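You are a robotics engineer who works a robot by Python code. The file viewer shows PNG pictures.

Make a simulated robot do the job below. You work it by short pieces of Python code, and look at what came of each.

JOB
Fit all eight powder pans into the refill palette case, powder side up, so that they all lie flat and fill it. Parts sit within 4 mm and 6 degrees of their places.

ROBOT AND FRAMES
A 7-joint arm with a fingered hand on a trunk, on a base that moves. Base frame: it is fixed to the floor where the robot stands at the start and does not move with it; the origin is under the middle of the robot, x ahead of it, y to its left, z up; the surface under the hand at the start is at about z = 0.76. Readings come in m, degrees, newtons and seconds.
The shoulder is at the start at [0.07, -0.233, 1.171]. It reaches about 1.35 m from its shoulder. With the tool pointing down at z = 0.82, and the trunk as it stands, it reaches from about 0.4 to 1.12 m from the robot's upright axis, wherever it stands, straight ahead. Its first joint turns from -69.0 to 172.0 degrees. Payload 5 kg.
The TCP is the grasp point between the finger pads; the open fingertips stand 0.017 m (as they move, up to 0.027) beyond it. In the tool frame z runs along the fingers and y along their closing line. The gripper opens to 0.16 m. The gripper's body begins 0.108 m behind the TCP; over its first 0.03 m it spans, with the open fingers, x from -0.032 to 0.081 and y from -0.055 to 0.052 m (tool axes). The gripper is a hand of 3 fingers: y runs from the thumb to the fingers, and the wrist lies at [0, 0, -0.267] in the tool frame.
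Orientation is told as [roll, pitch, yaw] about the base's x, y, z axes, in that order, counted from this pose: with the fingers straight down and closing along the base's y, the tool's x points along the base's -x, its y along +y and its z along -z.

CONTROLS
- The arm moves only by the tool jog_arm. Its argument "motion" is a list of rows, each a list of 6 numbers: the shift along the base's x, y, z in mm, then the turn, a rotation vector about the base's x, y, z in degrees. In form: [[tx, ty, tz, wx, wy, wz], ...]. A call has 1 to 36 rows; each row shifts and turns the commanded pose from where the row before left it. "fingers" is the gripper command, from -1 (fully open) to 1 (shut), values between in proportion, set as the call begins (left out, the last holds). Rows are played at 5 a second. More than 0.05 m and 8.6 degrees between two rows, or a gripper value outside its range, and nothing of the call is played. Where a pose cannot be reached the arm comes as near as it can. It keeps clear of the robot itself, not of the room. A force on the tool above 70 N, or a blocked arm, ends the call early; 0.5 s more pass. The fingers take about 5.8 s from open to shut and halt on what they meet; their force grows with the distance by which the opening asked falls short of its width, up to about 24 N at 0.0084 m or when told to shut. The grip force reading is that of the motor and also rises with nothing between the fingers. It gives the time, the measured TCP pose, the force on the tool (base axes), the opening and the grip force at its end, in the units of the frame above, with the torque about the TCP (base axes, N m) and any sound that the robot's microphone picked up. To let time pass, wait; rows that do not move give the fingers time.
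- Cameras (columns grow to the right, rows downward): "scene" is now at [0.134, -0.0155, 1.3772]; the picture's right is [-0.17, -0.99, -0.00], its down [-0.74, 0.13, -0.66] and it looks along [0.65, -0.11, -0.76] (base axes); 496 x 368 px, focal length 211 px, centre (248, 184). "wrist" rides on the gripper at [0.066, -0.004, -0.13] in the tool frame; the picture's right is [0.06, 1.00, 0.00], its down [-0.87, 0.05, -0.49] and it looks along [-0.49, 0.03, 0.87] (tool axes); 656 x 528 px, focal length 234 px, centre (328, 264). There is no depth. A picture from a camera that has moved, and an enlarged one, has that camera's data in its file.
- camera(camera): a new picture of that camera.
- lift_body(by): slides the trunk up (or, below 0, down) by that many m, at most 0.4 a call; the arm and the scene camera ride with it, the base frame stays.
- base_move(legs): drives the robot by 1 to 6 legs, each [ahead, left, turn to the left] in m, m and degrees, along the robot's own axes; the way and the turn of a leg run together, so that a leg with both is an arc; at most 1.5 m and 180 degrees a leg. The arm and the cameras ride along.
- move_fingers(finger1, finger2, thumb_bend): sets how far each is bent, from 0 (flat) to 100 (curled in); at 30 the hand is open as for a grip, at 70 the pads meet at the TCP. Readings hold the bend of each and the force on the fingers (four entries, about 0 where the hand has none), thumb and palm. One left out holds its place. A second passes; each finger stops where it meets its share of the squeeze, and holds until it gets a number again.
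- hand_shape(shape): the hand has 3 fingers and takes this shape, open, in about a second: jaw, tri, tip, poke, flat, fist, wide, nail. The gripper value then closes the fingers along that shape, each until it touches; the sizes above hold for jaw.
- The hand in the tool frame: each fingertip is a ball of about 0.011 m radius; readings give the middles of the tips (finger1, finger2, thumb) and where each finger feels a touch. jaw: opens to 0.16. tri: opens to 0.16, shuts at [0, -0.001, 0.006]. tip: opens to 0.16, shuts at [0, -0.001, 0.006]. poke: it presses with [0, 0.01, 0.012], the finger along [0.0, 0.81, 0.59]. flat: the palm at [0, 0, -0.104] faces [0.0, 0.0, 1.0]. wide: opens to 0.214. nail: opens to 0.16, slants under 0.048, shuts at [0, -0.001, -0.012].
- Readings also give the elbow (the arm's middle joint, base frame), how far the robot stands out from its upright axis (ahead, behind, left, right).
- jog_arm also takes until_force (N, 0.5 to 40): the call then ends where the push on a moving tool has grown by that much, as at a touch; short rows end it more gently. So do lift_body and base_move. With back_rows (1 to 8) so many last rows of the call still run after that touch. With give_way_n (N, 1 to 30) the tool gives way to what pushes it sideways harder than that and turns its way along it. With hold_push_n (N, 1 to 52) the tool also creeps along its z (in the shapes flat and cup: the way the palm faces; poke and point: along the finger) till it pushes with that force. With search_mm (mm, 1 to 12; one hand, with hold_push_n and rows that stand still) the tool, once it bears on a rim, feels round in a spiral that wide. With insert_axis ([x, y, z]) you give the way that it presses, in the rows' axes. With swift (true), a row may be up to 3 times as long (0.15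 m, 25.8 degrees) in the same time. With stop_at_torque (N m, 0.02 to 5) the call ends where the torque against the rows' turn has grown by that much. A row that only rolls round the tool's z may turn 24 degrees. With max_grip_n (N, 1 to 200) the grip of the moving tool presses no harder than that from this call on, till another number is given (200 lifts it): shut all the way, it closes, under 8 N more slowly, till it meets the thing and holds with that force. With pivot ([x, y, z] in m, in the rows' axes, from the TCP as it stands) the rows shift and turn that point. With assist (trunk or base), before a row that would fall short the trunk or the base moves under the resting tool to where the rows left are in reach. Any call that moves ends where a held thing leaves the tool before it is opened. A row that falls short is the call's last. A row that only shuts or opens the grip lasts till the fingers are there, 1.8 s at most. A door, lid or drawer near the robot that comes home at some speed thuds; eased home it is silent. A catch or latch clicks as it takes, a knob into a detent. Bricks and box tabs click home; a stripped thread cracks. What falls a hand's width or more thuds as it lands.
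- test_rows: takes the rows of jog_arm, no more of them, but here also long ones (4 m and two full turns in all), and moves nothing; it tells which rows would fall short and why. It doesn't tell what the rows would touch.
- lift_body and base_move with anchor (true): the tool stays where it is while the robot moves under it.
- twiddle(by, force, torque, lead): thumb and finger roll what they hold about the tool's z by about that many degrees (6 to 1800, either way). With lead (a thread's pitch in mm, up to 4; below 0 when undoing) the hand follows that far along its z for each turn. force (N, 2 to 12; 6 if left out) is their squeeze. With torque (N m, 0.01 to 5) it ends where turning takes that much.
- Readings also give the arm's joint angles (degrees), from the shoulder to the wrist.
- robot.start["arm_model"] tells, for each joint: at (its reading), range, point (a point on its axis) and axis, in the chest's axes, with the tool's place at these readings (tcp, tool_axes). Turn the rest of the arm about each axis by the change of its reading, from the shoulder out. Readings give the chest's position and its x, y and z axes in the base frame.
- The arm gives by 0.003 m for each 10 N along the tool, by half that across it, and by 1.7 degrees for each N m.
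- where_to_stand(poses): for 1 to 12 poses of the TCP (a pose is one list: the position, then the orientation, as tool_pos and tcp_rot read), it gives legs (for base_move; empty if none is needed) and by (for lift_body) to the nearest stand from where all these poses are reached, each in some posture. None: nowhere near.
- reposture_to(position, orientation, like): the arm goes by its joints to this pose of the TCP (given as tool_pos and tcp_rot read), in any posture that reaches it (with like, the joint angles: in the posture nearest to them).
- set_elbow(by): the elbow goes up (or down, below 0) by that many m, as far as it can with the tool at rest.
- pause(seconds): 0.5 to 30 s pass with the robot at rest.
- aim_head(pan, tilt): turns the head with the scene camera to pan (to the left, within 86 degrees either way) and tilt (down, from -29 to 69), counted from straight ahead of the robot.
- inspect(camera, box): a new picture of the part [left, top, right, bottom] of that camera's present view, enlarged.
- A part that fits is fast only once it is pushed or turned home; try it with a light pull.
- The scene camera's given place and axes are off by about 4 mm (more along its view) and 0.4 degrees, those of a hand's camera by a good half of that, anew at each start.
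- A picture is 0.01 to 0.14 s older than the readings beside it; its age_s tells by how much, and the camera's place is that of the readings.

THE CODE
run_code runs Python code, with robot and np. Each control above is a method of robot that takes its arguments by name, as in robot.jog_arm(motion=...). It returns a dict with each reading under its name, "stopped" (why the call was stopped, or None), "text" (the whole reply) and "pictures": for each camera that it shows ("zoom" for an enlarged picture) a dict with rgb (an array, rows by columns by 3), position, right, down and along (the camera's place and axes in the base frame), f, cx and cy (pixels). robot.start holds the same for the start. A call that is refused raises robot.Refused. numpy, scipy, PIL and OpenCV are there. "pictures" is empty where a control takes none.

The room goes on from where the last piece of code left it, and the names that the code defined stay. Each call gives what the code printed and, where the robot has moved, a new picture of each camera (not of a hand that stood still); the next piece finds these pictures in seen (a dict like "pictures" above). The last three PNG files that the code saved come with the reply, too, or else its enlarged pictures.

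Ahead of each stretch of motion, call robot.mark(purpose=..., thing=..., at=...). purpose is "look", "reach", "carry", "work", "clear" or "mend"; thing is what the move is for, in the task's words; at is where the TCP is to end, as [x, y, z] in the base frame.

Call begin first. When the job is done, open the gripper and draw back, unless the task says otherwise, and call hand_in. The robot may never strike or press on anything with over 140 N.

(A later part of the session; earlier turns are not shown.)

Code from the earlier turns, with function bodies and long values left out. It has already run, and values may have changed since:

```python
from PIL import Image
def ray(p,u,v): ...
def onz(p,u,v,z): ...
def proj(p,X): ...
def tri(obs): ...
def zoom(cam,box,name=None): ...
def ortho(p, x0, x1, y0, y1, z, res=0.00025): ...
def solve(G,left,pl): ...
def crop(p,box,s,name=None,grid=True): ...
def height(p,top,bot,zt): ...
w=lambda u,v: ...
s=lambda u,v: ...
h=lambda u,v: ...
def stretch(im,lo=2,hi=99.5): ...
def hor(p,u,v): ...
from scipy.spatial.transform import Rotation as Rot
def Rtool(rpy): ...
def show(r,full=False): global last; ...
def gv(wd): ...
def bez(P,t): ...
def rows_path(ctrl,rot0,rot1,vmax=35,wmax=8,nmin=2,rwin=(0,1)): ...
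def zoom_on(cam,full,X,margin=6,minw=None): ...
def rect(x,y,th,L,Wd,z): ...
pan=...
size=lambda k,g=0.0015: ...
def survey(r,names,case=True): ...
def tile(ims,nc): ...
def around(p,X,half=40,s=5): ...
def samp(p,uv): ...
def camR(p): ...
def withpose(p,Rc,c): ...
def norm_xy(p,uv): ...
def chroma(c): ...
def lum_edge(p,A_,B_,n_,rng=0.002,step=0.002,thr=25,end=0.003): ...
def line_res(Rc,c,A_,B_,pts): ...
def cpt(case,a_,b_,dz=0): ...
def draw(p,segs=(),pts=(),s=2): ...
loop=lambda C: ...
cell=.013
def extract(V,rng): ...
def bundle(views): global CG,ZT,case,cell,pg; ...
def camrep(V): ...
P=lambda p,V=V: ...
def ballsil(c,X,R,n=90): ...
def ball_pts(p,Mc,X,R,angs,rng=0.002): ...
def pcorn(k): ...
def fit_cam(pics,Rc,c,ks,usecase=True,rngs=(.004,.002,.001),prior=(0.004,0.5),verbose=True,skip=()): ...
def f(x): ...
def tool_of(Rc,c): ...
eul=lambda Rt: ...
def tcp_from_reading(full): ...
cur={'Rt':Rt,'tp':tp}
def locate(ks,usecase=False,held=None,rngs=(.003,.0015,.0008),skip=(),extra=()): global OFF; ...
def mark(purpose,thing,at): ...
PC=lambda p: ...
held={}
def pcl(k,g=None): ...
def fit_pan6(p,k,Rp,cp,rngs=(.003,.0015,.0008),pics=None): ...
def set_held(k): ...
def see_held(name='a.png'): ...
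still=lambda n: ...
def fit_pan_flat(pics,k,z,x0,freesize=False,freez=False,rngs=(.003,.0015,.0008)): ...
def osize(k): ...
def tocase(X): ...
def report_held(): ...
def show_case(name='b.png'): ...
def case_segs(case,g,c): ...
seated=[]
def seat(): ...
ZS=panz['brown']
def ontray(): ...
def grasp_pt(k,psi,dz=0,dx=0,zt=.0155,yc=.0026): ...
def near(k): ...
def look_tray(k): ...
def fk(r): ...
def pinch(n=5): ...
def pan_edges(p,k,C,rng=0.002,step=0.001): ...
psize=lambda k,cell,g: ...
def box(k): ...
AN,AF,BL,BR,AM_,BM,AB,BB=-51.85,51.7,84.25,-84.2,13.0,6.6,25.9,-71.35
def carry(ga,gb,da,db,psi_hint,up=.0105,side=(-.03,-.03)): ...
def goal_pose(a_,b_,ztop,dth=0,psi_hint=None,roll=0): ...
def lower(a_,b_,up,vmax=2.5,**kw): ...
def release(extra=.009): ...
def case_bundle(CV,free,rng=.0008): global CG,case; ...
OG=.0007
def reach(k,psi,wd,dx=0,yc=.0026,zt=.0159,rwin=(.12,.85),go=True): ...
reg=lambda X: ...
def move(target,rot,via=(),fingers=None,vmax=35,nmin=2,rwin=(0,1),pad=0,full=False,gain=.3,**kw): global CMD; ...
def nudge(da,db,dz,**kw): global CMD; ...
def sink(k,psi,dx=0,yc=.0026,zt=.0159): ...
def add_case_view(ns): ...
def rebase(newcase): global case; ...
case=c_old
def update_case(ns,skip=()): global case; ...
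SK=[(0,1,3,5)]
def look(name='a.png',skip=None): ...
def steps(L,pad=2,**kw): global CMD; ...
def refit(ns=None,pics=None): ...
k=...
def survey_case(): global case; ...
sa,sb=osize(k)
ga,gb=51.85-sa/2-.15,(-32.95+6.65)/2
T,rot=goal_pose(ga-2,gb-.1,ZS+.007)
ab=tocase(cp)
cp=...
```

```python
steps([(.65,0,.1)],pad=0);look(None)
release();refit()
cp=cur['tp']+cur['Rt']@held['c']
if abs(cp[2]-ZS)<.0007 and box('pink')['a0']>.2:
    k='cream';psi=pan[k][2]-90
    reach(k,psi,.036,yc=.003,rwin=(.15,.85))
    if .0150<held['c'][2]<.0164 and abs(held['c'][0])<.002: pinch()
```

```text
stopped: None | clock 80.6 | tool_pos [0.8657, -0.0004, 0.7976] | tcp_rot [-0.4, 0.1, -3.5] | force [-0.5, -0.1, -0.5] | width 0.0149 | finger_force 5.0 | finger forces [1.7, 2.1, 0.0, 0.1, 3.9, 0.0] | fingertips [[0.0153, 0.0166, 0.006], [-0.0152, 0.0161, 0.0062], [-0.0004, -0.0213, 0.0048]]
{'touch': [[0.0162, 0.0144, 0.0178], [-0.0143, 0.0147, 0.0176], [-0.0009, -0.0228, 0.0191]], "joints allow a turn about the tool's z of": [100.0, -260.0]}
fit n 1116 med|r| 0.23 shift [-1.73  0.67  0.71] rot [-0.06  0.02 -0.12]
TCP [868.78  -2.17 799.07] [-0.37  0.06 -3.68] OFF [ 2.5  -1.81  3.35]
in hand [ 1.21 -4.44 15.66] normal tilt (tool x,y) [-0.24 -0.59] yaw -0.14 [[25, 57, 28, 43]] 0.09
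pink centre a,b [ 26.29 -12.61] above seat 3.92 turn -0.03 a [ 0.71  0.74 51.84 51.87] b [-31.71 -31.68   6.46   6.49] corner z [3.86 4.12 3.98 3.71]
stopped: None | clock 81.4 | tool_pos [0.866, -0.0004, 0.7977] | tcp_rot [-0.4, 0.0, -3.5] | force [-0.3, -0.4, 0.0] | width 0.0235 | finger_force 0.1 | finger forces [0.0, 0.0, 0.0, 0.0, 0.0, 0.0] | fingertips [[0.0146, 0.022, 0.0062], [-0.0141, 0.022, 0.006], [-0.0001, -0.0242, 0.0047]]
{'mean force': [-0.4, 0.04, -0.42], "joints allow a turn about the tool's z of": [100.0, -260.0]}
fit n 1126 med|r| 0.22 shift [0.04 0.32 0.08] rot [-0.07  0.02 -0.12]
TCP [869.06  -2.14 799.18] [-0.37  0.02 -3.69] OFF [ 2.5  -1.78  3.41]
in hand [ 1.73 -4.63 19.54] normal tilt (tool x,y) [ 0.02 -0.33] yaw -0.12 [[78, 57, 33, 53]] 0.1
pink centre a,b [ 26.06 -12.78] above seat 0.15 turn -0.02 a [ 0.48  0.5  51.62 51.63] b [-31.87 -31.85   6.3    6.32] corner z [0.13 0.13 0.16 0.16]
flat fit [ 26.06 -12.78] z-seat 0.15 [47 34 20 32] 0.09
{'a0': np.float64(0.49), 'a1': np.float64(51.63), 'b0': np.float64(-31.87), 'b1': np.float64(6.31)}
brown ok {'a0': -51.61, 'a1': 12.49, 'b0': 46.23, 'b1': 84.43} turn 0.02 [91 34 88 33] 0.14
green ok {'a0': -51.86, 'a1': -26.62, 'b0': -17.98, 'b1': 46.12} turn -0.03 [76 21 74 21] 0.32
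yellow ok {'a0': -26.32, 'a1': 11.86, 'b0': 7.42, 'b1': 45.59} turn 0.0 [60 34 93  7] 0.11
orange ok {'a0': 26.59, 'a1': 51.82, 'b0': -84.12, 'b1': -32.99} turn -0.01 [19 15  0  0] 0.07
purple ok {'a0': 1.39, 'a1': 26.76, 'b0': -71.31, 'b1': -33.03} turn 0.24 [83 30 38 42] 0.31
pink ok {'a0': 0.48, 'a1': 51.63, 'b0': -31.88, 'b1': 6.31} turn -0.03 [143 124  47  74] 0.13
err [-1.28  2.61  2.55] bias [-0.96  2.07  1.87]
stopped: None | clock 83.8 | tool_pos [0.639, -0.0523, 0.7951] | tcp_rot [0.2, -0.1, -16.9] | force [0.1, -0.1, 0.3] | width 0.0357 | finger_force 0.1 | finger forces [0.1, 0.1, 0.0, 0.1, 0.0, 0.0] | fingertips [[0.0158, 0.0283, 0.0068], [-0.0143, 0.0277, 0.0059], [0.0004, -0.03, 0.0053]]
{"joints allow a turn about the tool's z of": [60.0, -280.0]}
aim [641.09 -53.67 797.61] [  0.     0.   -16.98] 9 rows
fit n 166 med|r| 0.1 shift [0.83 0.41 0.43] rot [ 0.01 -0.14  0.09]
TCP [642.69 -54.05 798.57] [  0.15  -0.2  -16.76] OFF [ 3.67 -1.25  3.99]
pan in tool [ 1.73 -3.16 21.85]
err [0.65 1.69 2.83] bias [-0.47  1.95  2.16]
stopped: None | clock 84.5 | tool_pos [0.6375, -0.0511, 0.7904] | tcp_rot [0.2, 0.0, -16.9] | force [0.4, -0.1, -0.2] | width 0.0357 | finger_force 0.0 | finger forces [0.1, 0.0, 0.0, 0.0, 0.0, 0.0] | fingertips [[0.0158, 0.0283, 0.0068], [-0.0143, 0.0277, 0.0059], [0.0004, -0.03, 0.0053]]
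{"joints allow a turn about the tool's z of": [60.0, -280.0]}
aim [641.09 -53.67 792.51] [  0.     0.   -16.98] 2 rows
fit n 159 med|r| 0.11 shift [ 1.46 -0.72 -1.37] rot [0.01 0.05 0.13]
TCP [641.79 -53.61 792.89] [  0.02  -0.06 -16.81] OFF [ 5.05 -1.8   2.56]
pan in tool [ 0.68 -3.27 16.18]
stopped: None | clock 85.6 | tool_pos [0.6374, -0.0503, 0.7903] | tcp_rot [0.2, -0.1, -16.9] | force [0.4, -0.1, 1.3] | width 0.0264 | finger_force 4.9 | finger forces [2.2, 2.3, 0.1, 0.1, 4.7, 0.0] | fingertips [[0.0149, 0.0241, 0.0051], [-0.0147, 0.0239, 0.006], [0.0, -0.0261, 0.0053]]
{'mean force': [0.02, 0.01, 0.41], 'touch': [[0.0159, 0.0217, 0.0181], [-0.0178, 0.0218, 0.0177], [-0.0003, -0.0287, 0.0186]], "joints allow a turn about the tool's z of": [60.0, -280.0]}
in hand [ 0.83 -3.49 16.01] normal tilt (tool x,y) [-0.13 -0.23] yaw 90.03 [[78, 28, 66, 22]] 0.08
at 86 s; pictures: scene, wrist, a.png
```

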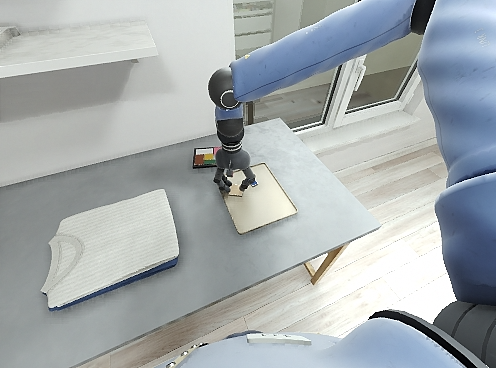

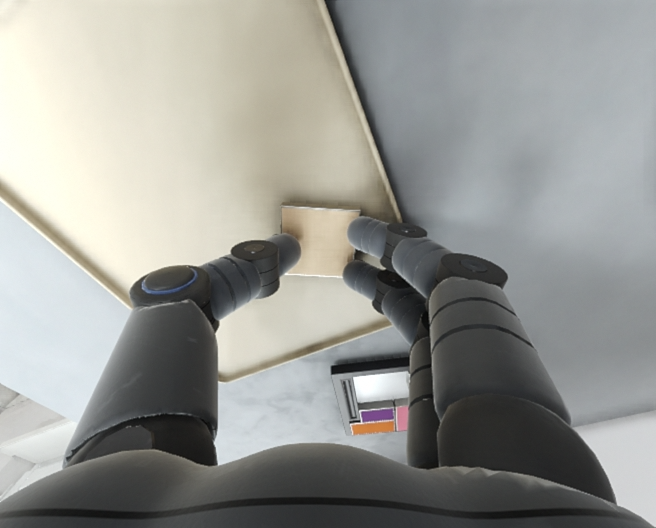

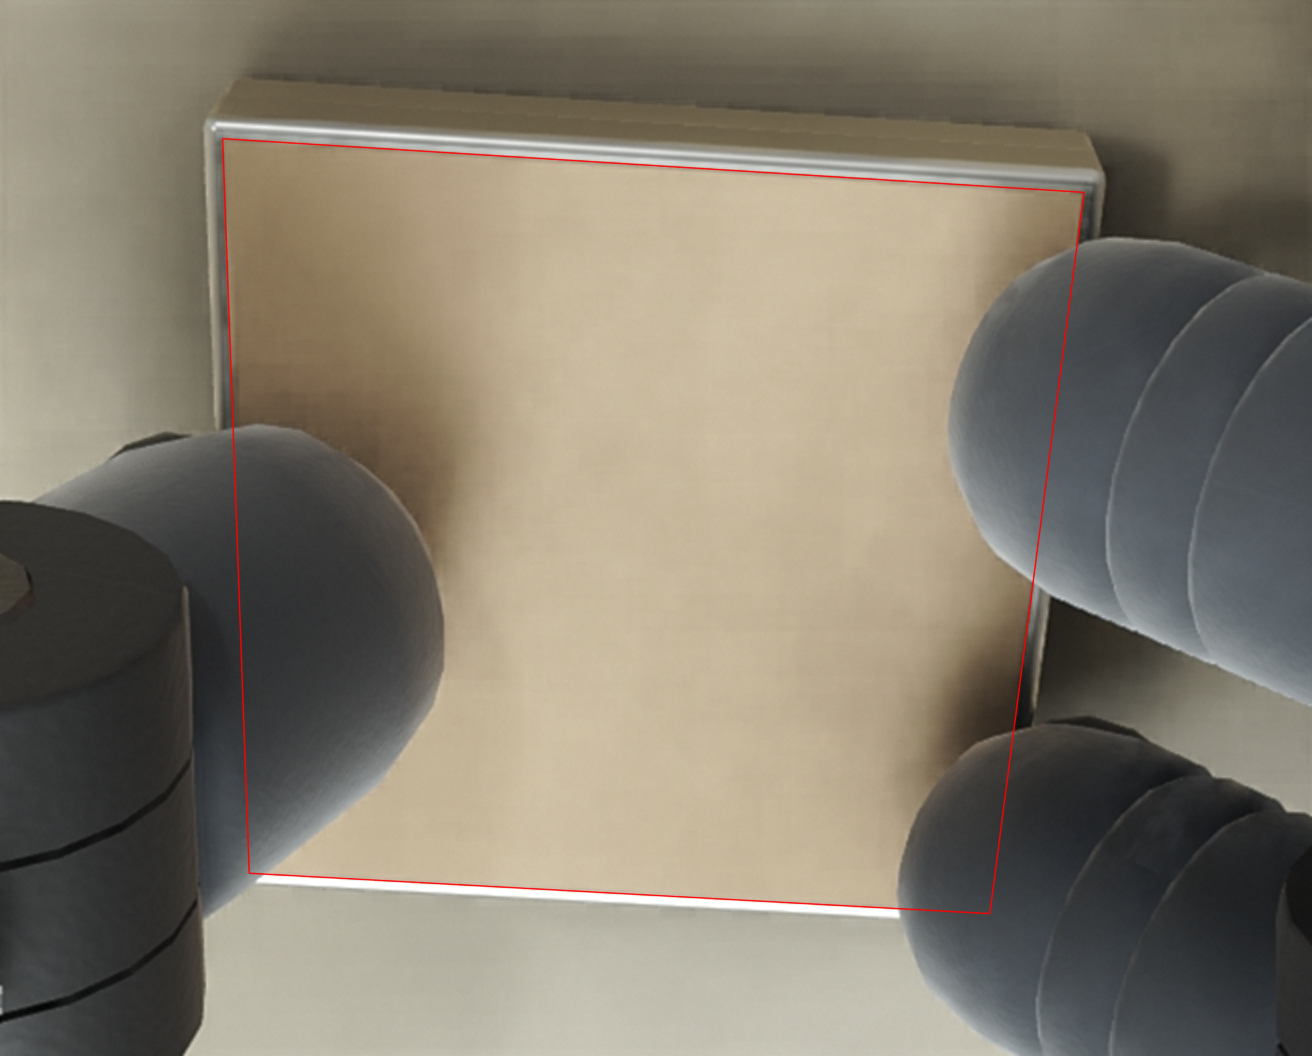

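```python
sa,sb=osize(k);ga,gb=(-51.87+box('pink')['a0'])/2,(BB+box('green')['b0'])/2
carry(ga,gb,-1.2,-.6,0,up=.0115,side=(-.025,0))
Rp,cp=report_held();ab=tocase(cp)
T,rot=goal_pose(ga-.2,gb-.3,ZS+.0069);move(T,rot,vmax=2.5,gain=.5);Rp,cp=look();ab=tocase(cp)
```

```text
err [0.23 2.01 2.54] bias [-1.26  1.97  1.86]
stopped: None | clock 87.6 | tool_pos [0.8101, -0.0307, 0.8054] | tcp_rot [-0.1, 0.2, -3.9] | force [-0.2, -1.2, -0.6] | width 0.0264 | finger_force 4.9 | finger forces [2.3, 2.3, 0.1, 0.0, 4.9, 0.0] | fingertips [[0.0149, 0.0241, 0.0051], [-0.0147, 0.0239, 0.006], [0.0, -0.0261, 0.0053]]
{'touch': [[0.0153, 0.0229, 0.0178], [-0.0157, 0.0218, 0.0186], [0.0001, -0.0297, 0.0193]], "joints allow a turn about the tool's z of": [100.0, -260.0]}
aim [813.11 -32.26 807.03] [ 0.    0.   -3.83] 8 rows
fit n 750 med|r| 0.27 shift [0.33 1.06 0.1 ] rot [ 0.    0.08 -0.14]
TCP [813.85 -33.07 806.83] [-0.05  0.19 -4.07] OFF [ 5.18 -0.91  2.56]
in hand [ 0.82 -3.54 15.97] normal tilt (tool x,y) [-0.05 -0.61] yaw 90.11 [[78, 28, 66, 23]] 0.13
cream centre a,b [-26.14 -46.08] above seat 11.34 turn -0.17 a [-51.78 -51.63  -0.65  -0.5 ] b [-71.72 -71.57 -20.59 -20.44] corner z [11.7  11.19 10.99 11.49]
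goal -25.69 -44.66
cream centre a,b [-26.14 -46.08] above seat 11.34 turn -0.17 a [-51.78 -51.63  -0.65  -0.5 ] b [-71.72 -71.57 -20.59 -20.44] corner z [11.7  11.19 10.99 11.49]
err [-0.51  1.17  1.66] bias [-0.89  1.57  1.76]
stopped: None | clock 88.4 | tool_pos [0.8114, -0.0301, 0.7994] | tcp_rot [-0.1, 0.1, -3.9] | force [-0.2, -1.0, -0.2] | width 0.0264 | finger_force 5.0 | finger forces [2.3, 2.3, 0.1, 0.0, 4.9, 0.0] | fingertips [[0.0149, 0.0241, 0.0051], [-0.0147, 0.0239, 0.006], [0.0, -0.0261, 0.0053]]
{'touch': [[0.0151, 0.0217, 0.0183], [-0.0163, 0.0223, 0.0178], [0.0003, -0.0284, 0.0201]], "joints allow a turn about the tool's z of": [100.0, -260.0]}
aim [814.11 -31.98 802.4 ] [ 0.    0.   -3.91] 2 rows
fit n 787 med|r| 0.26 shift [-1.42 -0.7   0.33] rot [-0.01  0.07 -0.17]
TCP [813.82 -32.08 802.01] [-0.04  0.06 -4.12] OFF [ 3.61 -1.84  2.81]
in hand [ 0.84 -3.53 15.9 ] normal tilt (tool x,y) [-0.1  -0.51] yaw 90.09 [[78, 27, 66, 23]] 0.11
cream centre a,b [-26.24 -45.08] above seat 6.58 turn -0.24 a [-51.91 -51.69  -0.78  -0.56] b [-70.75 -70.54 -19.62 -19.41] corner z [6.87 6.44 6.3  6.72]
at 88 s; pictures: scene, wrist, a.png
```

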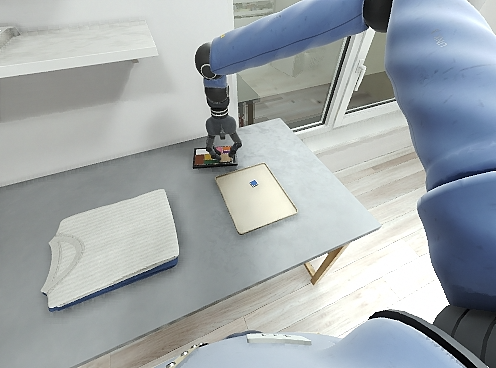

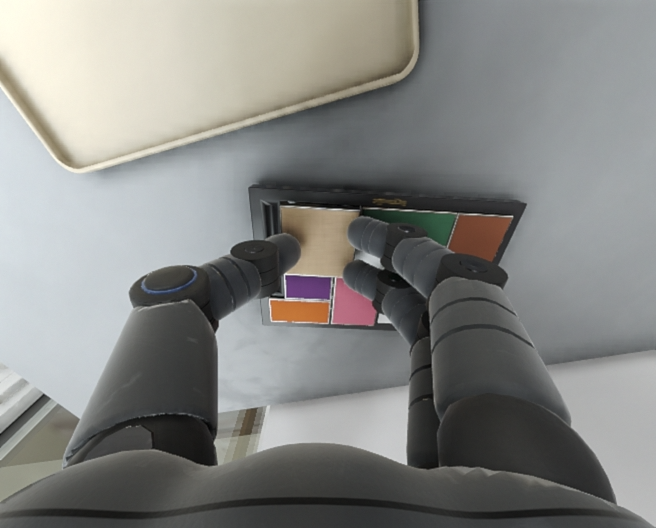

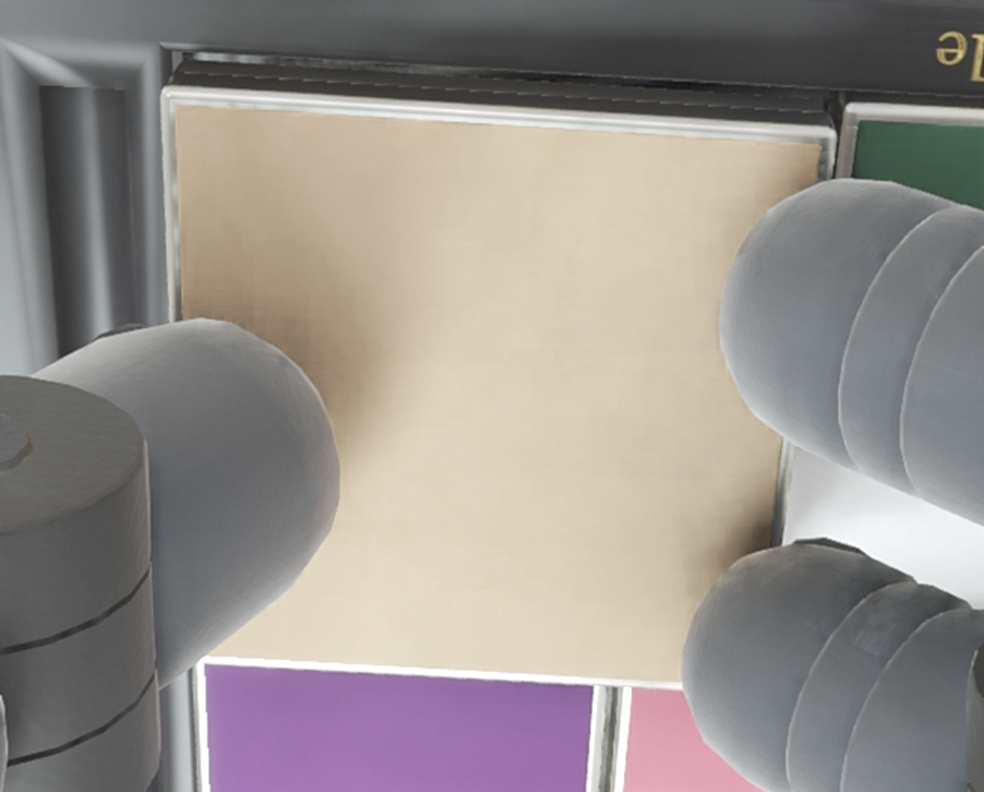

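```python
steps([(.75,0,-.1),(0,0,-1.3),(0,0,-1.4)]);Rp,cp=look();ab=tocase(cp)
```

```text
stopped: None | clock 89.5 | tool_pos [0.811, -0.0295, 0.7977] | tcp_rot [-0.1, 0.1, -3.9] | force [0.0, -0.3, -1.0] | width 0.0264 | finger_force 4.8 | finger forces [2.3, 2.3, 0.1, 0.1, 5.0, 0.0] | fingertips [[0.0149, 0.0241, 0.0051], [-0.0147, 0.0239, 0.006], [0.0, -0.0261, 0.0053]]
{'mean force': [-0.52, 0.01, -0.66], 'touch': [[0.0153, 0.0221, 0.0178], [-0.0165, 0.0217, 0.0177], [-0.0005, -0.0284, 0.019]], "joints allow a turn about the tool's z of": [100.0, -260.0]}
fit n 803 med|r| 0.33 shift [-0.09  1.74  0.49] rot [-0.05  0.04 -0.08]
TCP [814.77 -31.32 800.62] [-0.02  0.07 -4.11] OFF [ 3.43 -0.31  3.25]
in hand [ 0.84 -3.53 15.9 ] normal tilt (tool x,y) [-0.08 -0.46] yaw 90.07 [[78, 27, 66, 23]] 0.11
cream centre a,b [-25.33 -44.25] above seat 5.19 turn -0.25 a [-51.01 -50.79   0.12   0.34] b [-69.92 -69.7  -18.79 -18.57] corner z [5.45 5.06 4.93 5.33]
at 90 s; pictures: scene, wrist, a.png
```

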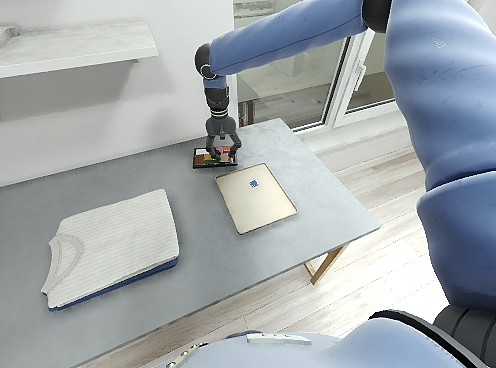

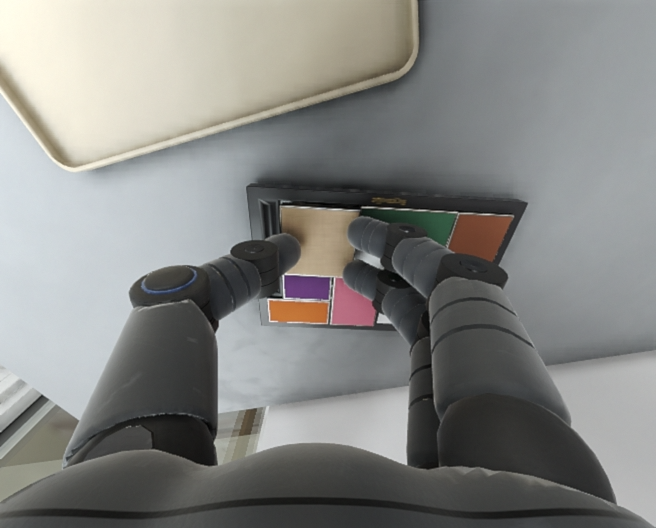

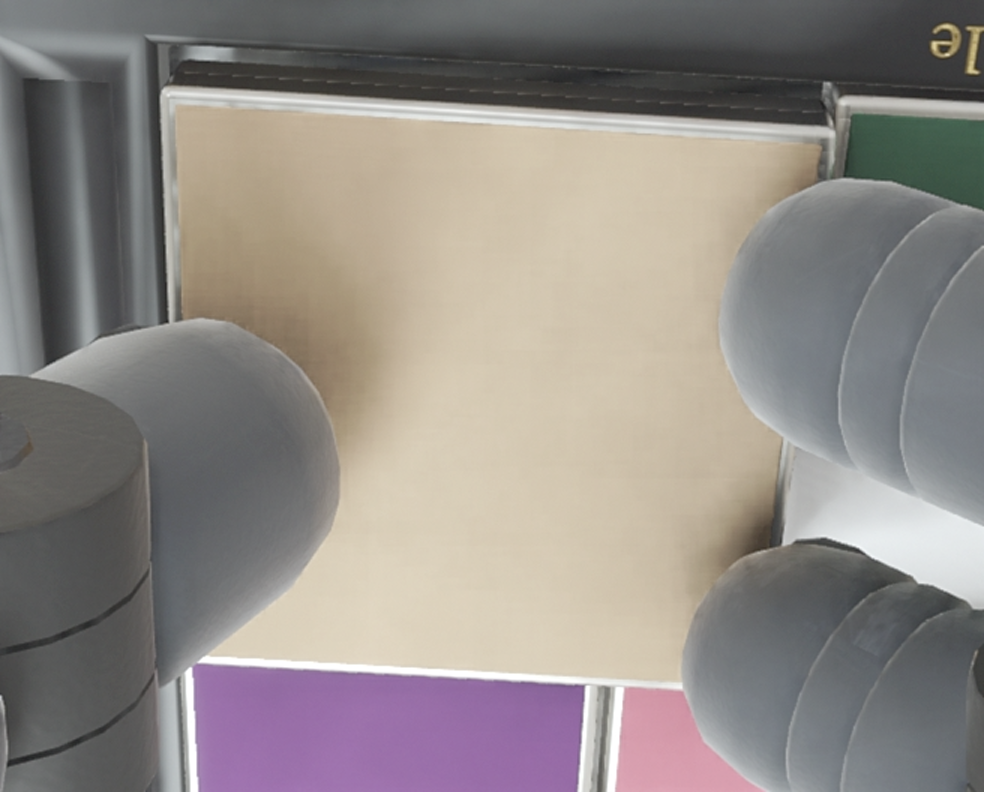

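```python
steps([(-.1,-.2,-.9),(0,-.5,0)],pad=0);Rp,cp=look();ab=tocase(cp)
if cp[2]-ZS<.0049 and abs(ab[0]-ga)<.5 and abs(ab[1]-gb)<1.05:
    release();refit()
```

```text
stopped: None | clock 90.0 | tool_pos [0.812, -0.03, 0.7964] | tcp_rot [-0.1, 0.1, -3.9] | force [0.0, 0.7, 0.2] | width 0.0264 | finger_force 4.9 | finger forces [2.4, 2.4, 0.0, 0.1, 4.8, 0.1] | fingertips [[0.0149, 0.0241, 0.0051], [-0.0147, 0.0239, 0.006], [0.0, -0.0261, 0.0053]]
{'touch': [[0.0148, 0.0225, 0.0176], [-0.0166, 0.0228, 0.0181], [0.0002, -0.0291, 0.0192]], "joints allow a turn about the tool's z of": [100.0, -260.0]}
fit n 823 med|r| 0.4 shift [ 1.35 -0.23 -1.78] rot [-0.02 -0.11 -0.17]
TCP [814.62 -32.07 799.01] [-0.01  0.06 -4.15] OFF [ 5.01 -0.79  1.61]
in hand [ 0.84 -3.52 15.91] normal tilt (tool x,y) [-0.08 -0.45] yaw 90.08 [[78, 27, 66, 23]] 0.09
cream centre a,b [-25.43 -45.  ] above seat 3.58 turn -0.28 a [-5.112e+01 -5.087e+01  1.000e-02  2.600e-01] b [-70.69 -70.44 -19.56 -19.31] corner z [3.84 3.44 3.31 3.71]
stopped: None | clock 90.9 | tool_pos [0.8121, -0.0299, 0.7967] | tcp_rot [-0.1, 0.1, -3.9] | force [0.0, -0.3, -0.6] | width 0.0352 | finger_force 0.0 | finger forces [0.1, 0.0, 0.0, 0.0, 0.1, 0.0] | fingertips [[0.0151, 0.028, 0.0068], [-0.015, 0.0283, 0.0055], [-0.001, -0.0301, 0.005]]
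{'mean force': [0.07, 0.13, -0.25], "joints allow a turn about the tool's z of": [100.0, -260.0]}
fit n 838 med|r| 0.43 shift [-0.19  0.28 -0.1 ] rot [-0.03 -0.11 -0.17]
TCP [814.71 -31.97 799.25] [-0.02  0.05 -4.14] OFF [ 5.06 -0.77  1.63]
in hand [ 0.87 -2.89 19.84] normal tilt (tool x,y) [0.02 0.04] yaw 89.97 [[78, 36, 77, 54]] 0.11
cream centre a,b [-25.38 -44.26] above seat -0.11 turn -0.38 a [-5.112e+01 -5.078e+01  2.000e-02  3.500e-01] b [-70.   -69.66 -18.87 -18.53] corner z [-0.12 -0.07 -0.1  -0.15]
flat fit [-25.52 -44.26] z-seat 0.2 [47 22 46 32] 0.1
{'a0': np.float64(-51.25), 'a1': np.float64(0.2), 'b0': np.float64(-69.99), 'b1': np.float64(-18.54)}
brown ok {'a0': -51.63, 'a1': 12.46, 'b0': 46.22, 'b1': 84.4} turn 0.01 [35 34 23  0] 0.09
green ok {'a0': -51.92, 'a1': -26.6, 'b0': -18.03, 'b1': 46.1} turn -0.09 [ 0 20 88 10] 0.19
yellow hidden {'a0': -26.32, 'a1': 11.86, 'b0': 7.42, 'b1': 45.59} turn 0.0 [0 0 0 0] 0.0
orange hidden {'a0': 26.59, 'a1': 51.82, 'b0': -84.12, 'b1': -32.99} turn -0.06 [47 21 47 21] 0.53
purple ok {'a0': 1.63, 'a1': 26.95, 'b0': -71.23, 'b1': -32.98} turn 0.17 [102  48  34  42] 0.2
pink ok {'a0': 0.65, 'a1': 51.8, 'b0': -31.9, 'b1': 6.3} turn -0.03 [58 24 70 46] 0.09
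cream ok {'a0': -51.26, 'a1': 0.19, 'b0': -70.0, 'b1': -18.54} turn -0.36 [ 94  47 138  82] 0.14
at 91 s; pictures: scene, wrist, a.png
```

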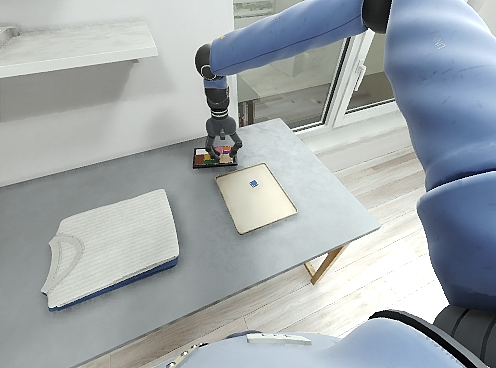

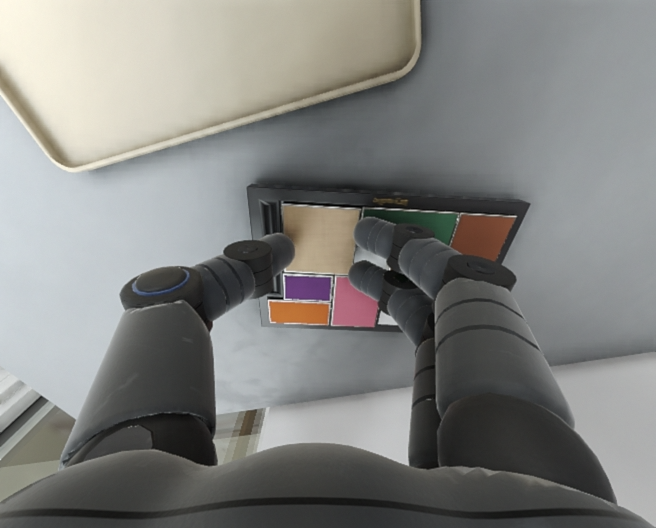

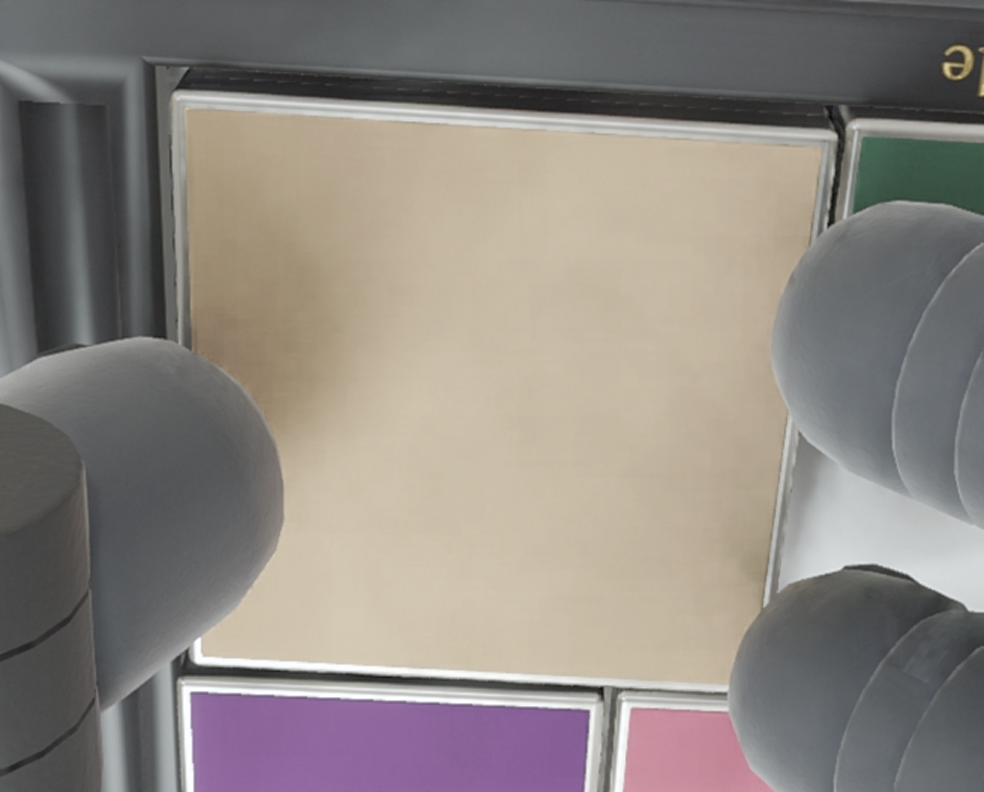

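```python
def look_tray(k):
    locate([k]);pk=cur['pics'][0]
    pics=[zoom_on('wrist',cur['full'],rect(*cpt(case,a_,b_)[:2],case[2],.064,.096,case[3]),3) for a_,b_ in ((-30,45),(-30,-45),(30,45),(30,-45))];pics=[p for p in pics if p is not None]
    Rc,c,O=fit_cam(pics+[pk,pk],cur['Rc'],cur['c'],seated+[k],True,(.003,.0012,.0006),skip=SK[0])
    Rt,tp=tool_of(Rc,c);cur.update(Rt=Rt,tp=tp,Rc=Rc,c=c,full=withpose(cur['full'],Rc,c));print('TCP',np.round(tp*1e3,2),np.round(eul(Rt),2))
    set_held(k);print('pan in tool',np.round(held['c']*1e3,2));Image.fromarray(draw(PC(pk),loop(pcorn(k)),s=1)).save('a.png')
k='blue';psi=pan[k][2]
reach(k,psi,.012,yc=.0036,rwin=(.15,.85))
if .0150<held['c'][2]<.0163 and abs(held['c'][0])<.0013: pinch()
```

```text
err [-0.89  2.33  2.32] bias [-0.26  1.97  2.27]
stopped: None | clock 92.9 | tool_pos [0.6563, -0.1219, 0.796] | tcp_rot [0.1, -0.4, 23.9] | force [-0.7, -0.6, 0.5] | width 0.0125 | finger_force 0.1 | finger forces [0.0, 0.0, 0.1, 0.1, 0.1, 0.0] | fingertips [[0.0147, 0.017, 0.0061], [-0.0157, 0.0177, 0.0058], [-0.0005, -0.0168, 0.004]]
{"joints allow a turn about the tool's z of": [110.0, -230.0]}
aim [ 660.27 -123.99  797.61] [ 0.    0.   23.93] 8 rows
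fit n 65 med|r| 0.12 shift [-0.34 -0.16  2.23] rot [-0.35  0.22 -0.12]
TCP [ 660.33 -124.05  798.44] [-0.25  0.   23.81] OFF [ 4.29 -1.85  3.45]
fit n 3084 med|r| 0.34 shift [-0.37 -0.4  -1.53] rot [ 0.41 -0.2   0.08]
TCP [ 660.36 -123.44  797.33] [ 0.05 -0.35 23.89]
pan in tool [ 0.43 -4.09 20.62]
err [-0.17  2.53  1.99] bias [-0.24  2.14  2.19]
stopped: None | clock 93.6 | tool_pos [0.6554, -0.122, 0.7904] | tcp_rot [0.1, -0.4, 23.9] | force [-0.3, 0.5, 0.7] | width 0.0116 | finger_force 0.0 | finger forces [0.1, 0.1, 0.0, 0.0, 0.0, 0.0] | fingertips [[0.0147, 0.017, 0.0061], [-0.015, 0.0159, 0.0068], [-0.0004, -0.0184, 0.0048]]
{"joints allow a turn about the tool's z of": [110.0, -230.0]}
aim [ 660.27 -123.99  792.51] [ 0.    0.   23.93] 2 rows
fit n 63 med|r| 0.11 shift [ 0.05  1.88 -0.76] rot [-0.08 -0.04 -0.01]
TCP [ 660.18 -124.31  792.85] [ 2.000e-02 -3.100e-01  2.393e+01] OFF [ 4.44 -0.17  2.69]
fit n 2889 med|r| 0.31 shift [-0.03  0.67 -0.61] rot [ 0.04  0.03 -0.07]
TCP [ 660.13 -123.64  792.22] [ 0.07 -0.3  23.86]
pan in tool [ 0.09 -4.   15.51]
stopped: None | clock 94.6 | tool_pos [0.6553, -0.122, 0.7904] | tcp_rot [0.1, -0.4, 23.9] | force [0.2, -0.2, -0.1] | width 0.0009 | finger_force 5.3 | finger forces [2.3, 2.8, 0.1, 0.1, 5.3, 0.1] | fingertips [[0.0151, 0.0119, 0.007], [-0.0149, 0.0125, 0.0071], [0.0, -0.0141, 0.005]]
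{'mean force': [0.12, 0.33, 0.3], 'touch': [[0.0112, 0.0104, 0.0189], [-0.0105, 0.0085, 0.019], [0.0001, -0.0164, 0.0188]], "joints allow a turn about the tool's z of": [110.0, -230.0]}
in hand [ 0.05 -3.33 15.84] normal tilt (tool x,y) [-0.37  0.34] yaw -0.25 [[19, 25, 4, 15]] 0.11
at 95 s; pictures: scene, wrist, a.png
```

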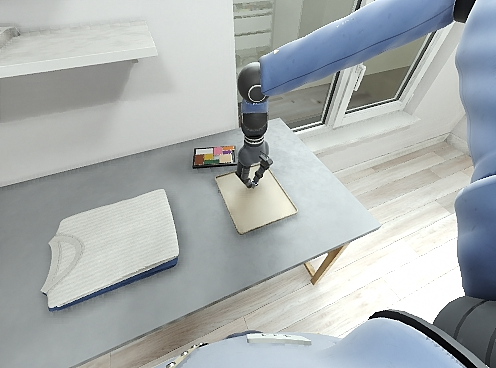

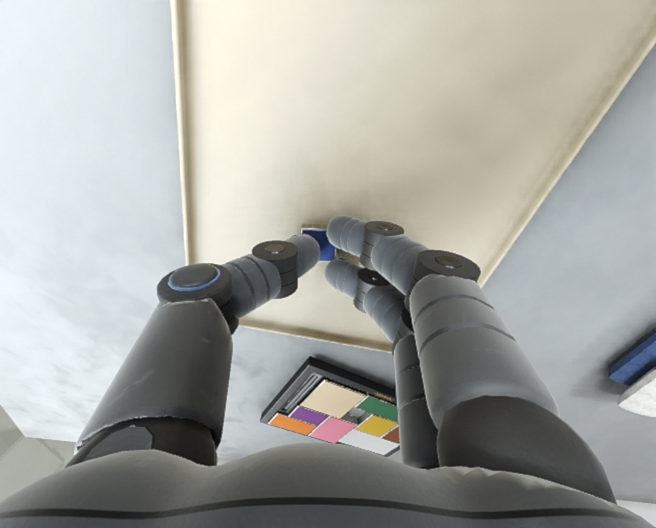

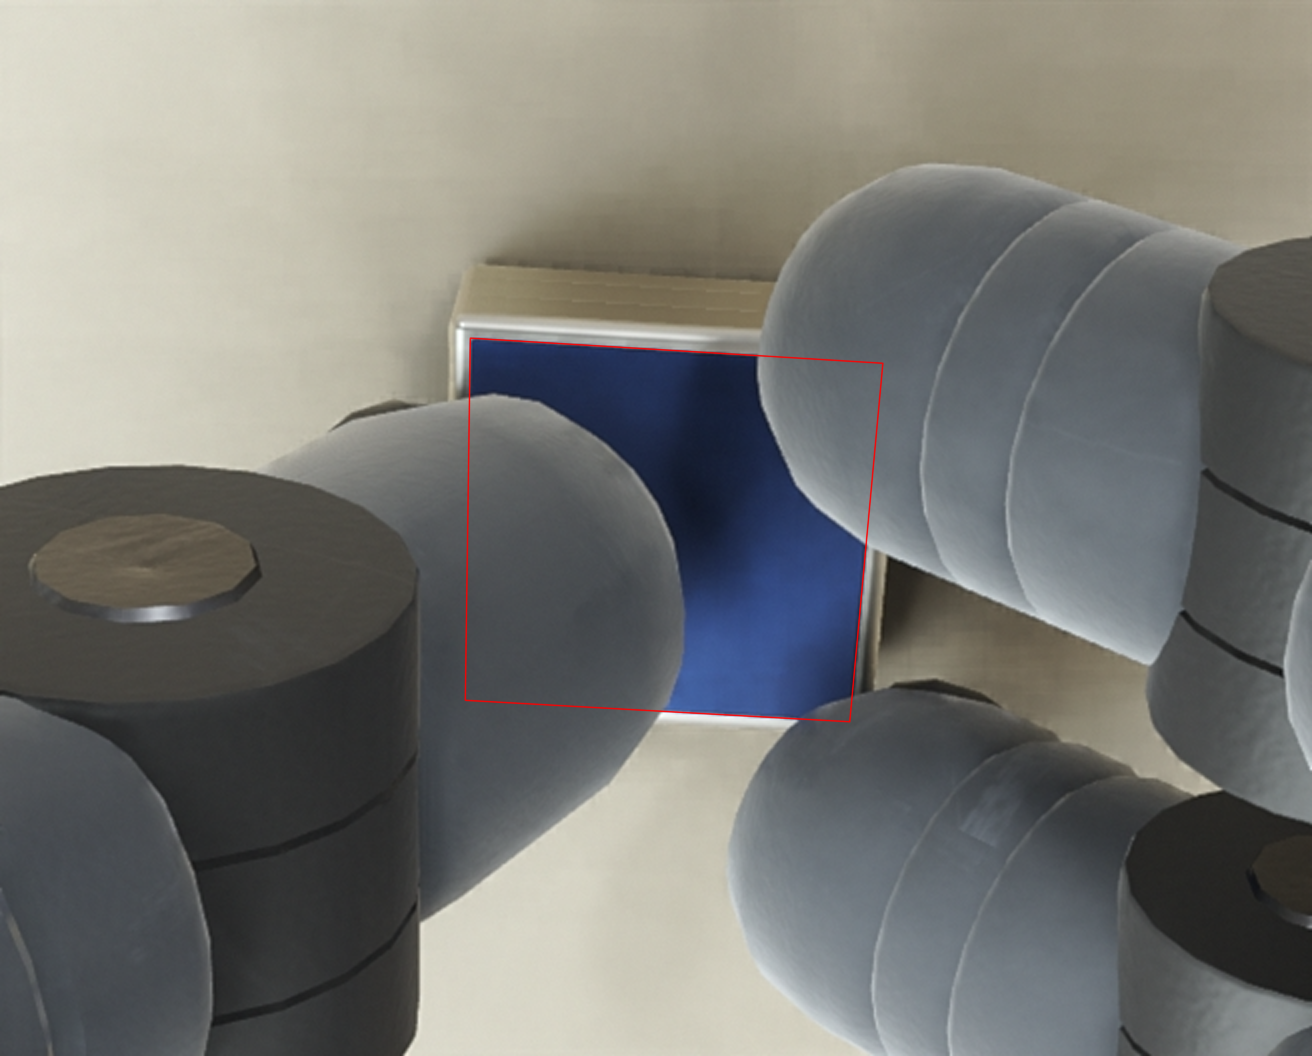

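```python
survey_case()
sa,sb=osize(k);ga,gb=-13.0,-6.3
mark('carry','blue powder pan',goal_pose(ga,gb,ZS+.0035,psi_hint=0)[0])
T,rot=goal_pose(ga,-4.9,ZS+.0125,psi_hint=0,roll=7);s_=cur['tp']
print(robot.test_rows(motion=[list((T-s_)*1e3)+list(Rot.from_matrix(Rtool(rot)@cur['Rt'].T).as_rotvec(degrees=True))])['text'])
move(T,rot,via=[s_+[0,0,.035],s_+[0,0,.05],T+[-.02,-.015,.028],T+[0,0,.018]],vmax=35,rwin=(.15,.85),full=True)
Rp,cp=look();refit()
def bottom():
    Rp=cur['Rt']@held['R'];cp=cur['tp']+cur['Rt']@held['c'];C=(pcl('blue',OG)-[0,0,.0084])@Rp.T+cp
    print('bottom corners a,b,z over the tops\n',np.round(np.c_[tocase(C),(C[:,2]-ZS)*1e3],2))
bottom()
```

```text
fit n 1334 med|r| 0.17 shift [-0.84  0.28  0.12] rot [-0.01 -0.04 -0.11]
brown z -0.0 | a [-51.58  12.53] b [46.13 84.34] turn 0.03 [ 0  0 79 58] 0.09 0.09
green z -0.04 | a [-51.88 -26.66] b [-17.97  46.12] turn -0.01 [167   0 106  70] 0.07 0.07
yellow z 0.57 | a [-26.36  11.89] b [ 7.37 45.62] turn 0.11 [ 91  93 112 110] 0.06 0.24
orange z 0.52 | a [26.68 51.92] b [-84.06 -32.92] turn 0.03 [94 21 85 42] 0.19 0.29
purple z 0.0 | a [ 1.23 26.6 ] b [-71.04 -32.76] turn 0.24 [82 42 69 63] 0.1 0.1
pink z 1.14 | a [ 0.6  51.81] b [-31.78   6.51] turn 0.13 [150 115 125  77] 0.07 0.48
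cream z 0.88 | a [-51.08   0.2 ] b [-69.75 -18.47] turn -0.16 [111  94 124 165] 0.14 0.57
every row is in reach
fingertips at the last pose, as now bent (base frame): [[0.81, 0.02, 0.801], [0.84, 0.018, 0.8], [0.824, -0.007, 0.799]]
err [-0.38  2.5   1.9 ] bias [-0.89  1.8   1.93]
stopped: None | clock 97.1 | tool_pos [0.8256, 0.0079, 0.807] | tcp_rot [7.0, 0.0, -3.2] | force [0.2, 0.2, -0.9] | width 0.0009 | finger_force 5.6 | finger forces [2.3, 2.8, 0.1, 0.0, 5.3, 0.0] | fingertips [[0.0151, 0.0119, 0.007], [-0.0149, 0.0125, 0.0071], [0.0, -0.0141, 0.005]] | joint angles [106.4, 18.3, -116.5, 91.1, -61.5, 16.5, 77.2] | elbow [0.5979, -0.3737, 1.3054] | chest position [0.0061, -0.0029, 1.1698] | robot x, y, heading [-0.0032, -0.0003, 0.0]
{'touch': [[0.0108, 0.0083, 0.0177], [-0.0111, 0.0087, 0.0194], [0.0003, -0.0161, 0.0183]], "joints allow a turn about the tool's z of": [100.0, -260.0]}
aim [828.7    5.03 808.16] [ 7.    0.   -3.54] 10 rows
fit n 813 med|r| 0.3 shift [-1.06 -0.67  0.06] rot [-0.06 -0.03 -0.16]
TCP [828.62   5.78 809.09] [ 6.92  0.   -3.44] OFF [ 3.48 -1.17  2.77]
in hand [ 0.08 -3.37 15.79] normal tilt (tool x,y) [-0.21 -0.71] yaw 0.05 [[19, 25, 4, 16]] 0.16
blue centre a,b [-13.16  -4.23] above seat 13.48 turn 0.43 a [-25.86 -25.68  -0.64  -0.47] b [-16.82 -16.63   8.17   8.36] corner z [15.1  15.2  11.85 11.76]
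brown ok {'a0': -51.64, 'a1': 12.46, 'b0': 46.2, 'b1': 84.39} turn -0.01 [54 34 23  0] 0.08
green ok {'a0': -51.92, 'a1': -26.63, 'b0': -18.03, 'b1': 46.1} turn -0.07 [93 21 73 31] 0.2
yellow hidden {'a0': -26.32, 'a1': 11.86, 'b0': 7.42, 'b1': 45.59} turn -26.18 [ 0  0  0 62] 0.49
orange hidden {'a0': 26.59, 'a1': 51.82, 'b0': -84.12, 'b1': -32.99} turn -0.06 [ 0  0 13  8] 0.06
purple hidden {'a0': 1.63, 'a1': 26.95, 'b0': -71.23, 'b1': -32.98} turn 0.39 [8 6 0 0] 0.06
pink ok {'a0': 0.69, 'a1': 51.85, 'b0': -31.92, 'b1': 6.29} turn 0.04 [65  0  9 45] 0.09
cream ok {'a0': -51.25, 'a1': 0.18, 'b0': -69.94, 'b1': -18.51} turn -0.33 [47 66 58 68] 0.18
bottom corners a,b,z over the tops
 [[ -0.68   9.47   6.78]
 [-25.9    9.29   6.87]
 [-25.72 -15.71   3.52]
 [ -0.51 -15.52   3.43]]
at 97 s; pictures: scene, wrist, a.png
```

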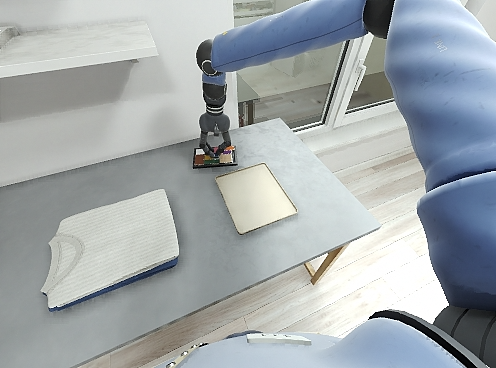

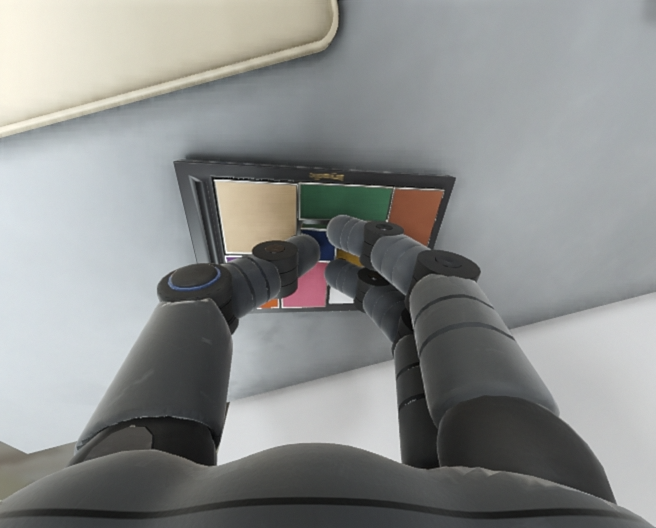

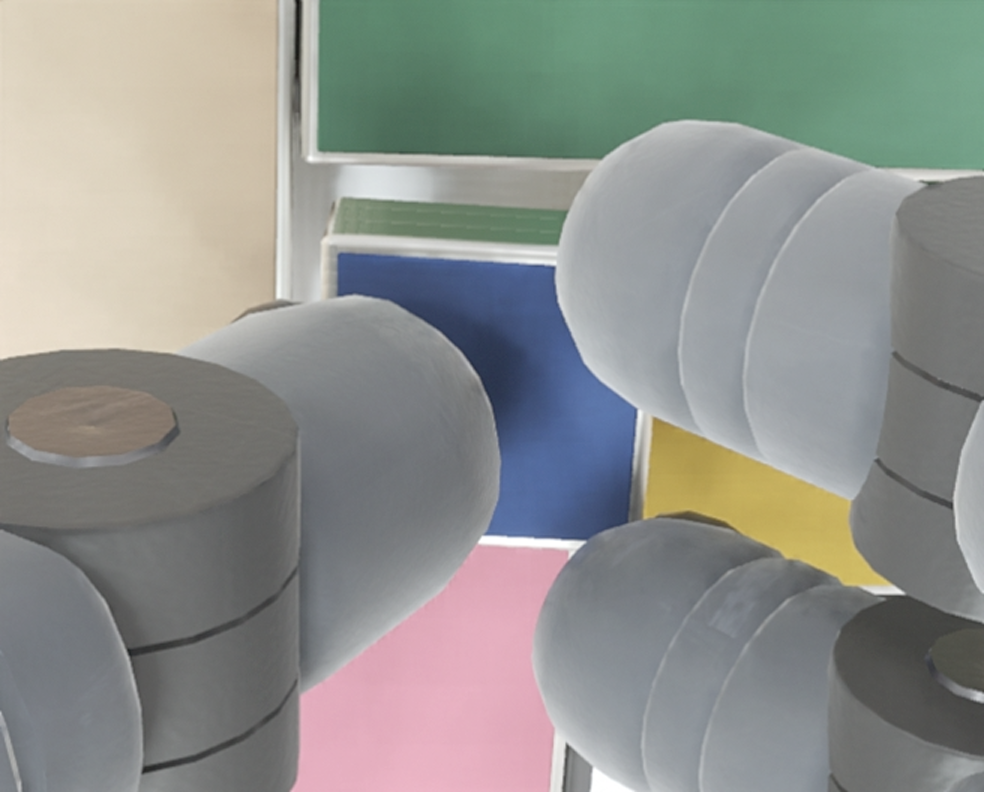

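```python
T,rot=goal_pose(ga,-5.8,ZS+.0083,roll=7,dth=.1);move(T,rot,vmax=2.5,gain=.3);Rp,cp=look();bottom();ab=tocase(cp)
zc=(cp[2]-ZS)*1e3
if 7.0<zc<9.2 and abs(ab[0]-ga)<.85:
    d=-8.2-ab[1];dz=.5*(8.1-zc)
    steps([(0,d/2,dz),(0,d/2,0)]);Rp,cp=look();bottom();refit(['cream'])
```

```text
err [-0.97  2.55  2.86] bias [-0.91  2.02  2.21]
stopped: None | clock 97.9 | tool_pos [0.8254, 0.0058, 0.8013] | tcp_rot [7.0, 0.0, -3.7] | force [0.8, -0.1, -0.8] | width 0.0009 | finger_force 4.9 | finger forces [2.3, 2.7, 0.0, 0.0, 5.2, 0.1] | fingertips [[0.0151, 0.0119, 0.007], [-0.0149, 0.0125, 0.0071], [0.0, -0.0141, 0.005]]
{'touch': [[0.011, 0.0089, 0.0186], [-0.0109, 0.0084, 0.0188], [0.0002, -0.0155, 0.0192]], "joints allow a turn about the tool's z of": [100.0, -260.0]}
aim [828.68   4.18 803.91] [ 7.    0.   -3.74] 2 rows
fit n 762 med|r| 0.22 shift [ 0.02  0.47 -1.53] rot [ 0.04 -0.1  -0.08]
TCP [828.54   4.09 803.87] [ 6.98 -0.06 -3.95] OFF [ 3.76 -0.71  1.38]
in hand [-0.02 -3.37 16.07] normal tilt (tool x,y) [-0.66 -0.66] yaw -0.17 [[19, 25, 4, 16]] 0.12
blue centre a,b [-13.03  -5.86] above seat 7.98 turn -0.24 a [-25.7  -25.56  -0.49  -0.35] b [-18.41 -18.31   6.58   6.68] corner z [9.52 9.79 6.44 6.17]
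bottom corners a,b,z over the tops
 [[ -0.43   7.7    1.2 ]
 [-25.65   7.8    1.47]
 [-25.79 -17.19  -1.88]
 [ -0.57 -17.3   -2.15]]
stopped: None | clock 98.7 | tool_pos [0.8235, 0.0049, 0.8025] | tcp_rot [7.0, 0.0, -3.7] | force [0.2, -0.3, 0.3] | width 0.0009 | finger_force 4.9 | finger forces [2.4, 2.8, 0.1, 0.1, 5.1, 0.0] | fingertips [[0.0151, 0.0119, 0.007], [-0.0149, 0.0125, 0.0071], [0.0, -0.0141, 0.005]]
{'mean force': [-0.22, -0.34, 0.03], 'touch': [[0.0107, 0.0091, 0.0182], [-0.0109, 0.01, 0.0191], [0.0006, -0.0155, 0.0185]], "joints allow a turn about the tool's z of": [100.0, -260.0]}
fit n 751 med|r| 0.26 shift [-0.62  0.76  1.44] rot [-0.11 -0.07 -0.19]
TCP [828.36   2.47 804.1 ] [ 7.   -0.1  -3.95] OFF [ 3.34 -0.42  2.87]
in hand [-0.04 -3.36 16.1 ] normal tilt (tool x,y) [-0.56 -0.69] yaw -0.16 [[19, 25, 4, 16]] 0.13
blue centre a,b [-13.07  -7.48] above seat 8.19 turn -0.25 a [-25.75 -25.61  -0.53  -0.39] b [-20.03 -19.92   4.96   5.07] corner z [9.77 9.98 6.6  6.39]
bottom corners a,b,z over the tops
 [[ -0.46   6.09   1.44]
 [-25.67   6.19   1.65]
 [-25.81 -18.79  -1.72]
 [ -0.59 -18.9   -1.93]]
cream ok {'a0': -51.26, 'a1': 0.14, 'b0': -70.34, 'b1': -18.95} turn -0.3 [47 66 22 59] 0.21
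at 99 s; pictures: scene, wrist, a.png
```

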